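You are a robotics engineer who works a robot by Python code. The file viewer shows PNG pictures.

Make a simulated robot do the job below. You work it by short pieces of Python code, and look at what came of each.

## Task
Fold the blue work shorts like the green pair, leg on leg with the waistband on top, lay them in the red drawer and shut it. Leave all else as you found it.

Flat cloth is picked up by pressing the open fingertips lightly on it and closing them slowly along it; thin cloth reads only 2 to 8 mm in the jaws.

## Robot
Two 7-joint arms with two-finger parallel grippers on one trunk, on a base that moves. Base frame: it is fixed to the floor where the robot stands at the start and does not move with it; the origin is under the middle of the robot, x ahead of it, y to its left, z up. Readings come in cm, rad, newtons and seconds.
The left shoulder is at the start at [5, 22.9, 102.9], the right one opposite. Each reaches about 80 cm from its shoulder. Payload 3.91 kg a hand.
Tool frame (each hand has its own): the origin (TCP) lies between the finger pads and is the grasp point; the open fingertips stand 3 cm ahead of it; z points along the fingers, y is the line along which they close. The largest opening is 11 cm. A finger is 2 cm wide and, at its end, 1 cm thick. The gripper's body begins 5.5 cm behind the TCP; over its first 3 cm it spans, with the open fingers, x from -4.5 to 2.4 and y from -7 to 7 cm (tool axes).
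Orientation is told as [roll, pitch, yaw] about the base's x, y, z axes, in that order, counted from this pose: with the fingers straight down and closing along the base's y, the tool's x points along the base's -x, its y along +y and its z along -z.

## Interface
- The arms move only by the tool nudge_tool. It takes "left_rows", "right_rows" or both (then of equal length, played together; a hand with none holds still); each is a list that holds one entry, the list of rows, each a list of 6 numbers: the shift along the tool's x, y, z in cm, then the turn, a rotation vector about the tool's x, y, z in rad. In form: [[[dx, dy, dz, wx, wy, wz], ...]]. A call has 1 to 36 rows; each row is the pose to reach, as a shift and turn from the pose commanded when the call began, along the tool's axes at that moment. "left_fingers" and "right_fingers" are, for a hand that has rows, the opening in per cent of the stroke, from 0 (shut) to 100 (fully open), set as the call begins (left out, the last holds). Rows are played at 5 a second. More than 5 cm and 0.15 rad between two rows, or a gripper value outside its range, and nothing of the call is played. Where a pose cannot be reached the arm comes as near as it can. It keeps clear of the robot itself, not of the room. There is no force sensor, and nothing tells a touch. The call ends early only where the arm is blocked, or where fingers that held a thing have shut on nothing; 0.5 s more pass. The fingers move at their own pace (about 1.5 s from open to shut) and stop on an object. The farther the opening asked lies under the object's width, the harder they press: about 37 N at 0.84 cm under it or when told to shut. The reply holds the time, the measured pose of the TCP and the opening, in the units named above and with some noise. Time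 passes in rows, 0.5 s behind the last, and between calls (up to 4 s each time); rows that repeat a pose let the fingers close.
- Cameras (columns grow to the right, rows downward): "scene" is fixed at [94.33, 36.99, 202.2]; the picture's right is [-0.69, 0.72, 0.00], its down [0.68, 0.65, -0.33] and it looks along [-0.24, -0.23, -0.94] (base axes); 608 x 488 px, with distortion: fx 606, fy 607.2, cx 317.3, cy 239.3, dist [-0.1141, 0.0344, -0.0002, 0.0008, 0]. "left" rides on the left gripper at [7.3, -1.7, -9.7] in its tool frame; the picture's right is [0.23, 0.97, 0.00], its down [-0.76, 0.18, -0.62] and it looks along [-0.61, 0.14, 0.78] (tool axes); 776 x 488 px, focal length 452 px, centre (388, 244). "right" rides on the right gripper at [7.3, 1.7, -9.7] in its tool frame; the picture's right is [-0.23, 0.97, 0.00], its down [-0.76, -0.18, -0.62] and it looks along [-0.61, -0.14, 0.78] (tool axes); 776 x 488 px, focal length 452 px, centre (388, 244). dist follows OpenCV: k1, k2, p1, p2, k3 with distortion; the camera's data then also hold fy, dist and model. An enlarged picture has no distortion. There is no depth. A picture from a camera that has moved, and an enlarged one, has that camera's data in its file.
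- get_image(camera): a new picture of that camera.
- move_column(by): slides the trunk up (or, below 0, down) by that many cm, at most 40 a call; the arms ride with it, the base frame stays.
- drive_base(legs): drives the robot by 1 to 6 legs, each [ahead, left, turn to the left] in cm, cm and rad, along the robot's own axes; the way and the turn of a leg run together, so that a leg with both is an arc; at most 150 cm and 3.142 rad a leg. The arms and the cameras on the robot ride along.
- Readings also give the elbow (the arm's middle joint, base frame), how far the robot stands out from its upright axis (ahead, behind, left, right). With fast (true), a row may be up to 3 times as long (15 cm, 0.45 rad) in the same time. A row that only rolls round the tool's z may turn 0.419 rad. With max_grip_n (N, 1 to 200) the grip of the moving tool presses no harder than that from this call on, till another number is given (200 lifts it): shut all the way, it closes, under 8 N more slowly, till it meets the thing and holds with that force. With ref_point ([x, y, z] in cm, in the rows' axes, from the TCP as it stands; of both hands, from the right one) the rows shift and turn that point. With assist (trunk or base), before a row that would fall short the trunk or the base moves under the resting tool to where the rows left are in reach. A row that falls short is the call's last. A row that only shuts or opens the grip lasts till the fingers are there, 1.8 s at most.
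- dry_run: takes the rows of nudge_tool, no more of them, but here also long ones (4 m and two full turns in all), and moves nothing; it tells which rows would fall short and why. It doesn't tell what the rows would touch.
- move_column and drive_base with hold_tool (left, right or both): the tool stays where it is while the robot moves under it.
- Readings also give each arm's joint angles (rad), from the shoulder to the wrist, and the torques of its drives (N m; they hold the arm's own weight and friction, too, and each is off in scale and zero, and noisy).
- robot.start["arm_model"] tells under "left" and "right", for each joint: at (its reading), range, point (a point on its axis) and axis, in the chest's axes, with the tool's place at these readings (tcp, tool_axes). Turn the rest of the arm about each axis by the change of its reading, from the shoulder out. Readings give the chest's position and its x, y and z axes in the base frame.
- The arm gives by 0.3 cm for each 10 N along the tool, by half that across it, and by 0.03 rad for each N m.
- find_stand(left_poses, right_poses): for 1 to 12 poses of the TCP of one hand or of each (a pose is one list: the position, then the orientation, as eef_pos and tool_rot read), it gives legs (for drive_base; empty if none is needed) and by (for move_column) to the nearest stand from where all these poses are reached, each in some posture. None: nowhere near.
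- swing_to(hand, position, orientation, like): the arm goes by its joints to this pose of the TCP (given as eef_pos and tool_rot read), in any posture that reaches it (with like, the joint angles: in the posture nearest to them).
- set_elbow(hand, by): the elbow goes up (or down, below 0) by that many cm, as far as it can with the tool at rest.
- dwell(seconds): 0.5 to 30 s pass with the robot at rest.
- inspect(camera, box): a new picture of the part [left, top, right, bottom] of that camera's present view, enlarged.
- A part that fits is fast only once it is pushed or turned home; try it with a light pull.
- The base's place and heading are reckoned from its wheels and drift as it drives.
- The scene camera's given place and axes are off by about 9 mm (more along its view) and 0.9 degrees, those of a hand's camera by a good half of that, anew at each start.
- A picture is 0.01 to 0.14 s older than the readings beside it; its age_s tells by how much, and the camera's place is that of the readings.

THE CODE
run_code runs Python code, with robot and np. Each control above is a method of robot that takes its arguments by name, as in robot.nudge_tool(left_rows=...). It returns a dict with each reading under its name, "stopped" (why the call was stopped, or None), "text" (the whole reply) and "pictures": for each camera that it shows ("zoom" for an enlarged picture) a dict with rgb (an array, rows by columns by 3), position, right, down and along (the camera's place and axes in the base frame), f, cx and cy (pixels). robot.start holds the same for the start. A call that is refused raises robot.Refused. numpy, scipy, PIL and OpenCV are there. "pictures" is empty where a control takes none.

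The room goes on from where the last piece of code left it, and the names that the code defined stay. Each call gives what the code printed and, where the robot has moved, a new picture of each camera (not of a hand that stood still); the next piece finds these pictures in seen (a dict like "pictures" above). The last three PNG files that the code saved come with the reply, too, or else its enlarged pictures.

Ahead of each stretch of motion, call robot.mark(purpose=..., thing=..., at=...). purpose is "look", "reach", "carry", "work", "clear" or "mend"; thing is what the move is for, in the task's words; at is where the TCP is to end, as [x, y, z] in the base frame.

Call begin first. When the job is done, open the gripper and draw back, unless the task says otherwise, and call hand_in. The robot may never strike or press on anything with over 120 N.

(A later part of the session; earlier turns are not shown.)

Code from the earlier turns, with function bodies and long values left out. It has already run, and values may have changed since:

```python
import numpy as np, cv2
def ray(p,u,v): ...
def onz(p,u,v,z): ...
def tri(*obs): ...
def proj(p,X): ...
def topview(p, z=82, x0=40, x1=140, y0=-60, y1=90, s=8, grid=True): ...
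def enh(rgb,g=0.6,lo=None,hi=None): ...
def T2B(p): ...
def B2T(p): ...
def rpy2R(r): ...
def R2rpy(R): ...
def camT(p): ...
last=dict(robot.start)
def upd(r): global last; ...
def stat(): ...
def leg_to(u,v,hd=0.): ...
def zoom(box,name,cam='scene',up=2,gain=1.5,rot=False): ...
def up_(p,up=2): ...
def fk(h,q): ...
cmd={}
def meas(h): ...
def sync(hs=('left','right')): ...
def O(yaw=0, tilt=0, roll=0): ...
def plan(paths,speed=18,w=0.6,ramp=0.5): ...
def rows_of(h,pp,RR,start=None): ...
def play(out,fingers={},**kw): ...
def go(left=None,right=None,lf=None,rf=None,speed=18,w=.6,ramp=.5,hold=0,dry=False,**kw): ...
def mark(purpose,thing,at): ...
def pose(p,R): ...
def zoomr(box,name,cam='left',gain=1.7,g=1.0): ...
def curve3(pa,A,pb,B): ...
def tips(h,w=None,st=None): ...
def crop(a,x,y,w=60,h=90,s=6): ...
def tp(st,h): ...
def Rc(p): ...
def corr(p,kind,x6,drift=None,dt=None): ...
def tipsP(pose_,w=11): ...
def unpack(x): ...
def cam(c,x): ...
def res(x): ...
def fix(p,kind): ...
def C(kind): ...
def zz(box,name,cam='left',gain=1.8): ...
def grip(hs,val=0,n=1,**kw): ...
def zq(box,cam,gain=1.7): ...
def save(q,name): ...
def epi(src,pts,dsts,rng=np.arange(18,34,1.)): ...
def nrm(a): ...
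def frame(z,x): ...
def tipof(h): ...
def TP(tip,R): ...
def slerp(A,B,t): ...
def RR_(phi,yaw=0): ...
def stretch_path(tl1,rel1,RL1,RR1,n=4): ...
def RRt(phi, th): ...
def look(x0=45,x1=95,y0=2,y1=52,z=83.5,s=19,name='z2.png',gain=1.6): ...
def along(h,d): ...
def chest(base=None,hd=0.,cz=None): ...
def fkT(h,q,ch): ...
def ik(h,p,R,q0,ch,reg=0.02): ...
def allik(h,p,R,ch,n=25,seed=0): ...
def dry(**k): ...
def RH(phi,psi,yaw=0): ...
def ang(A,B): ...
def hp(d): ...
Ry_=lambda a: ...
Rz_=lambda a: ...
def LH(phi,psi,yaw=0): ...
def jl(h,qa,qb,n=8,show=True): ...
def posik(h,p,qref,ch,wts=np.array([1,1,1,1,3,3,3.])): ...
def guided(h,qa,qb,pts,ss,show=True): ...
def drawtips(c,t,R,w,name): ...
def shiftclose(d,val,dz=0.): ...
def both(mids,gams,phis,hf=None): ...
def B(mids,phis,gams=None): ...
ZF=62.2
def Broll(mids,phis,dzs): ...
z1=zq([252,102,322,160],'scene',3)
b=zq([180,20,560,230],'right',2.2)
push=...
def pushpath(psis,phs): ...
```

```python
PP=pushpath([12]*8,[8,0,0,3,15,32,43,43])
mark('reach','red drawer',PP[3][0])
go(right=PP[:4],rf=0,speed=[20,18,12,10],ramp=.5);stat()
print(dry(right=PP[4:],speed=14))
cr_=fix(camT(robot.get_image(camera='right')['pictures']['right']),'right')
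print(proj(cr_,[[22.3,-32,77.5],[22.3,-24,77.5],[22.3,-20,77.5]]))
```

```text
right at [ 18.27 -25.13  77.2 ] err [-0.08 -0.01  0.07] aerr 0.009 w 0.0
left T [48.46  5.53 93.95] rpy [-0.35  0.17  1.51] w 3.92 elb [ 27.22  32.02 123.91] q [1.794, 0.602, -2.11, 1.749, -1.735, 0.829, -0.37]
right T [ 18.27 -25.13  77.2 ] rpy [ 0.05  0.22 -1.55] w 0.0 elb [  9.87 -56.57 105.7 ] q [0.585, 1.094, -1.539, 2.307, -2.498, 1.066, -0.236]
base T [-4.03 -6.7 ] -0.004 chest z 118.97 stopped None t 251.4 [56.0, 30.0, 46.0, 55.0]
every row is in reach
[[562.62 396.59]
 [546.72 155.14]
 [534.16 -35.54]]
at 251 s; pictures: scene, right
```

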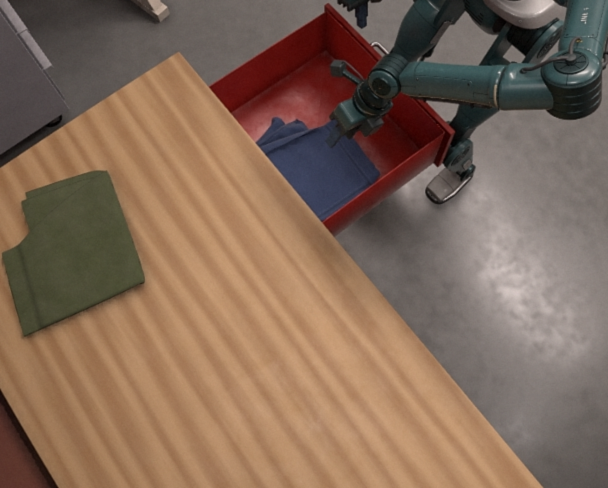

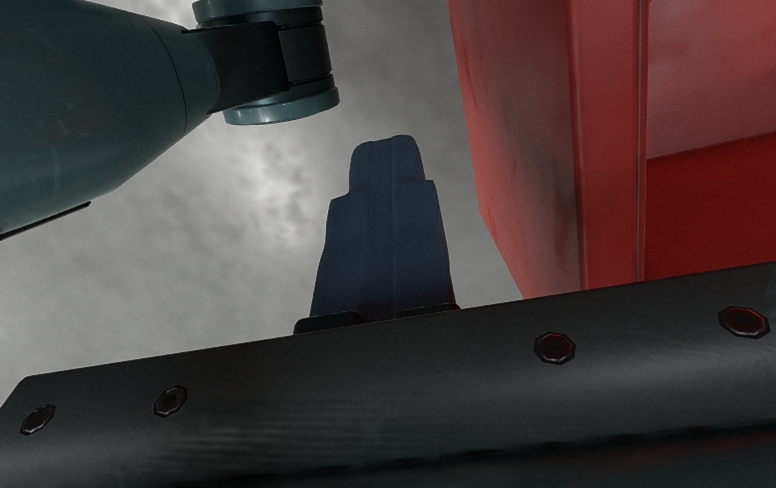

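```python
cr_=C('right')
for z in (77,77.5,78): print(z,onz(cr_,577,155,z),onz(cr_,640,155,z))
print('bottom',onz(cr_,472,155,60.7),onz(cr_,479,208,60.7))
cl_=fix(camT(robot.get_image(camera='left')['pictures']['left']),'left')
print('table top edge',onz(cl_,232,80,81.5),'lower edge',onz(cl_,258,80,78),'front floor corner',onz(cl_,728,250,ZF),'back',onz(cl_,300,133,ZF))
```

```text
77 [ 23.19 -24.34  77.  ] [ 24.73 -24.68  77.  ]
77.5 [ 23.01 -24.15  77.5 ] [ 24.48 -24.48  77.5 ]
78 [ 22.83 -23.97  78.  ] [ 24.24 -24.28  78.  ]
bottom [ 22.63 -28.86  60.7 ] [ 22.6  -32.47  60.7 ]
table top edge [60.75  5.75 81.5 ] lower edge [61.21  6.11 78.  ] front floor corner [24.25 11.86 62.2 ] back [65.2  13.54 62.2 ]
at 251 s; pictures: none, as the robot has not moved
```

```python
PP2=[TP(t_,RH(ph,12)) for t_,ph in (((22,-24.5,74.1),6),((29,-24.5,74),16),((42,-24.3,73.8),32),((54,-24.1,73.6),43),((57.5,-24.05,73.6),43),((60.5,-24,73.6),43))]
t=dry(right=PP2,speed=[8,13,15,14,7,3.5]);print(t)
if 'every row' in t:
    mark('work','red drawer',PP2[-1][0])
    go(right=PP2,speed=[8,13,15,14,7,3.5],ramp=.4);stat();print(tipof('right'),last['right_joint torques'])
```

```text
every row is in reach
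right at [ 58.03 -24.64  75.76] err [-0.46 -0.02  0.01] aerr 0.011 w 0.0
left T [48.38  5.55 94.02] rpy [-0.35  0.17  1.51] w 3.92 elb [ 27.22  32.01 123.8 ] q [1.798, 0.602, -2.108, 1.749, -1.733, 0.831, -0.372]
right T [ 58.03 -24.64  75.76] rpy [ 0.75  0.16 -1.43] w 0.0 elb [ 23.31 -44.03 102.48] q [0.932, 0.536, -1.468, 1.147, -2.555, 0.482, -0.567]
base T [-4.04 -6.7 ] -0.004 chest z 118.87 stopped None t 255.8 [65.0, 30.0, 46.0, 43.0]
[ 60.5 -24.   73.6] [27.12, 1.09, 9.54, 0.44, -0.77, -1.61, -0.12]
at 256 s; pictures: scene, right
```

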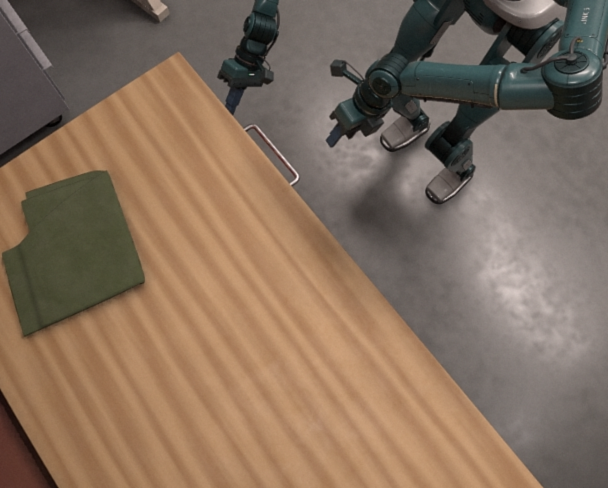

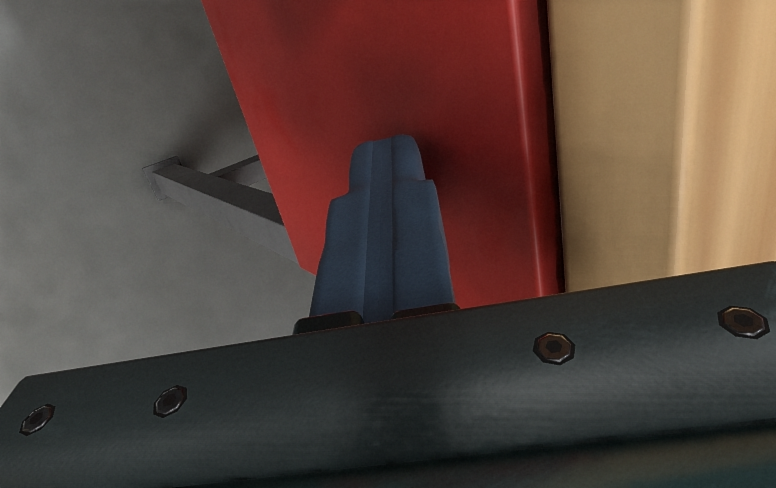

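```python
s0=robot.start['pictures']['scene']['rgb'].astype(float)
s1=np.mean([robot.get_image(camera='scene')['pictures']['scene']['rgb'].astype(float) for _ in range(3)],0)
c0=s0[115:195,238:310];c1=s1[115:195,238:310]
big=lambda a:cv2.resize(np.clip(a*1.4,0,255).astype(np.uint8),None,fx=8,fy=8,interpolation=cv2.INTER_CUBIC)
save(np.hstack([big(c0),big(c1)]),'a.png')
from scipy.ndimage import map_coordinates
cs=C('scene')
us=np.arange(54,60,.05)
for nm,s in (('start',s0),('now',s1)):
    prof=np.zeros(len(us))
    for v in np.arange(-14,-2,.5):
        px=proj(cs,np.c_[us,np.full_like(us,v),np.full_like(us,73.7)]);prof+=map_coordinates(s[...,2],[px[:,1],px[:,0]],order=3)
    print(nm,'bright',us[np.argmax(prof)].round(2),'dark',us[np.argmin(prof[:90])].round(2))
```

```text
start bright 55.9 dark 56.55
now bright 55.9 dark 56.55
at 256 s; pictures: a.png
```

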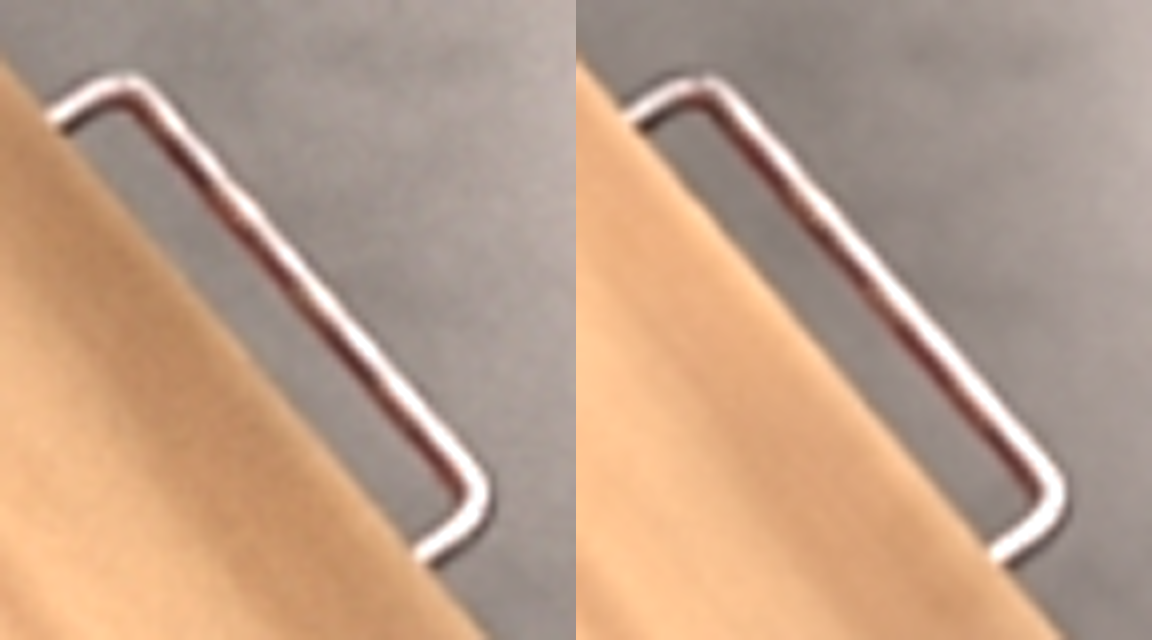

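```python
p,Q=cmd['right']
A=[(p+np.array([-4.5,0,2]),Q)]
Bp=dict(right=[(np.array([40,-25,90.]),RH(15,10))],left=[(np.array([40,9,95.]),LH(12,10))])
t=dry(right=A+Bp['right'],speed=18);print(t)
if 'every row' in t:
    mark('clear','red drawer',[40,-25,90])
    go(right=A,speed=12,ramp=.3)
    go(**Bp,lf=80,rf=80,speed=20);stat()
s1=robot.get_image(camera='scene')['pictures']['scene']['rgb']
save(np.hstack([robot.start['pictures']['scene']['rgb'],s1]),'a.png')
```

```text
every row is in reach
right at [ 54.01 -24.61  77.79] err [0.01 0.01 0.04] aerr 0.004 w 0.0
left at [39.97  8.97 95.07] err [-0.03 -0.03  0.07] aerr 0.003 w 8.82
right at [ 39.98 -25.05  90.09] err [-0.02 -0.05  0.09] aerr 0.004 w 8.82
left T [39.97  8.97 95.07] rpy [-0.21  0.17  1.53] w 8.82 elb [ 23.18  36.97 124.68] q [1.873, 0.803, -2.128, 2.032, -1.676, 0.941, -0.354]
right T [ 39.98 -25.05  90.09] rpy [ 0.27  0.17 -1.52] w 8.82 elb [ 19.16 -53.71 110.41] q [1.112, 0.934, -1.388, 2.021, -2.044, 1.239, -0.499]
base T [-4.03 -6.7 ] -0.004 chest z 118.97 stopped None t 259.1 [50.0, 30.0, 51.0, 53.0]
at 259 s; pictures: scene, right, left, a.png
```

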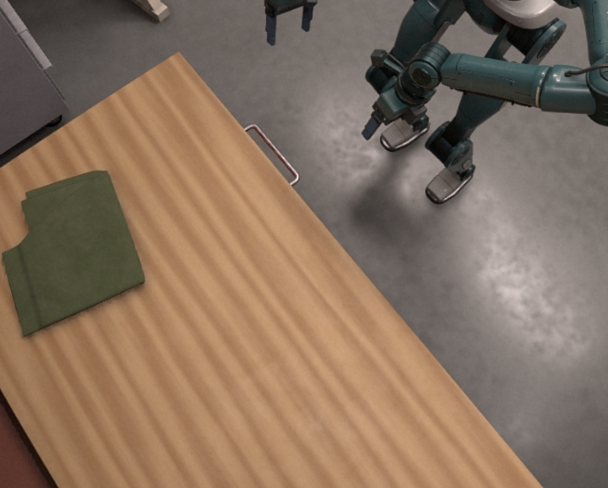

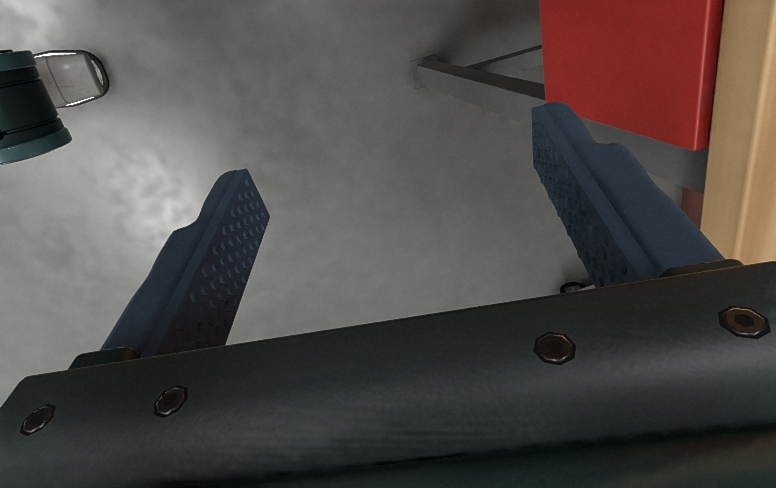

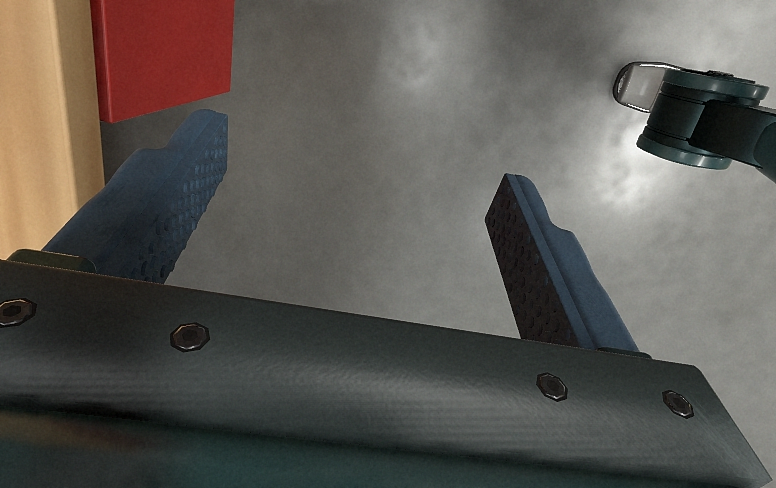

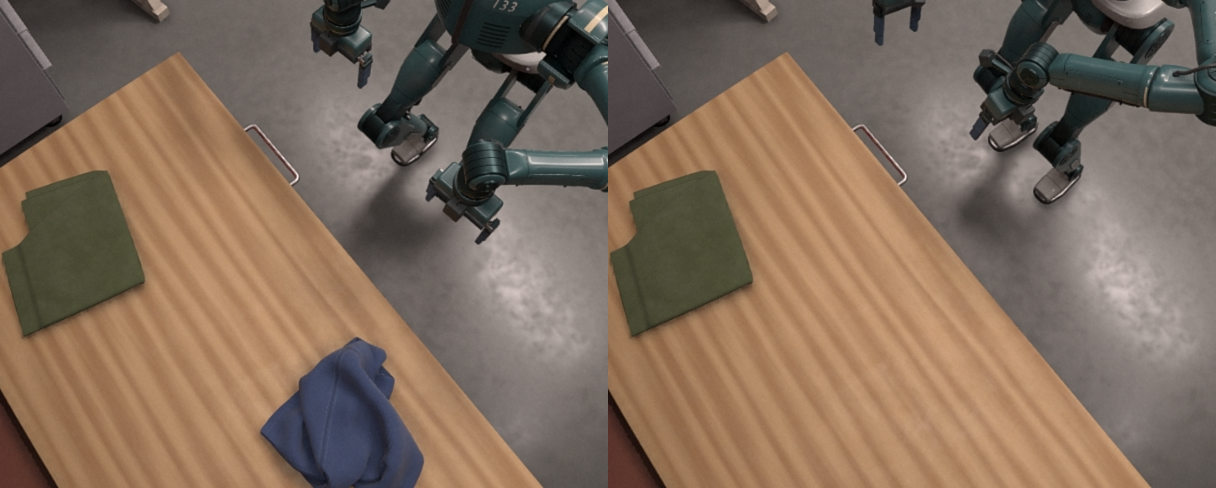

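Request:
hand_in()

```text
Handed in.
```

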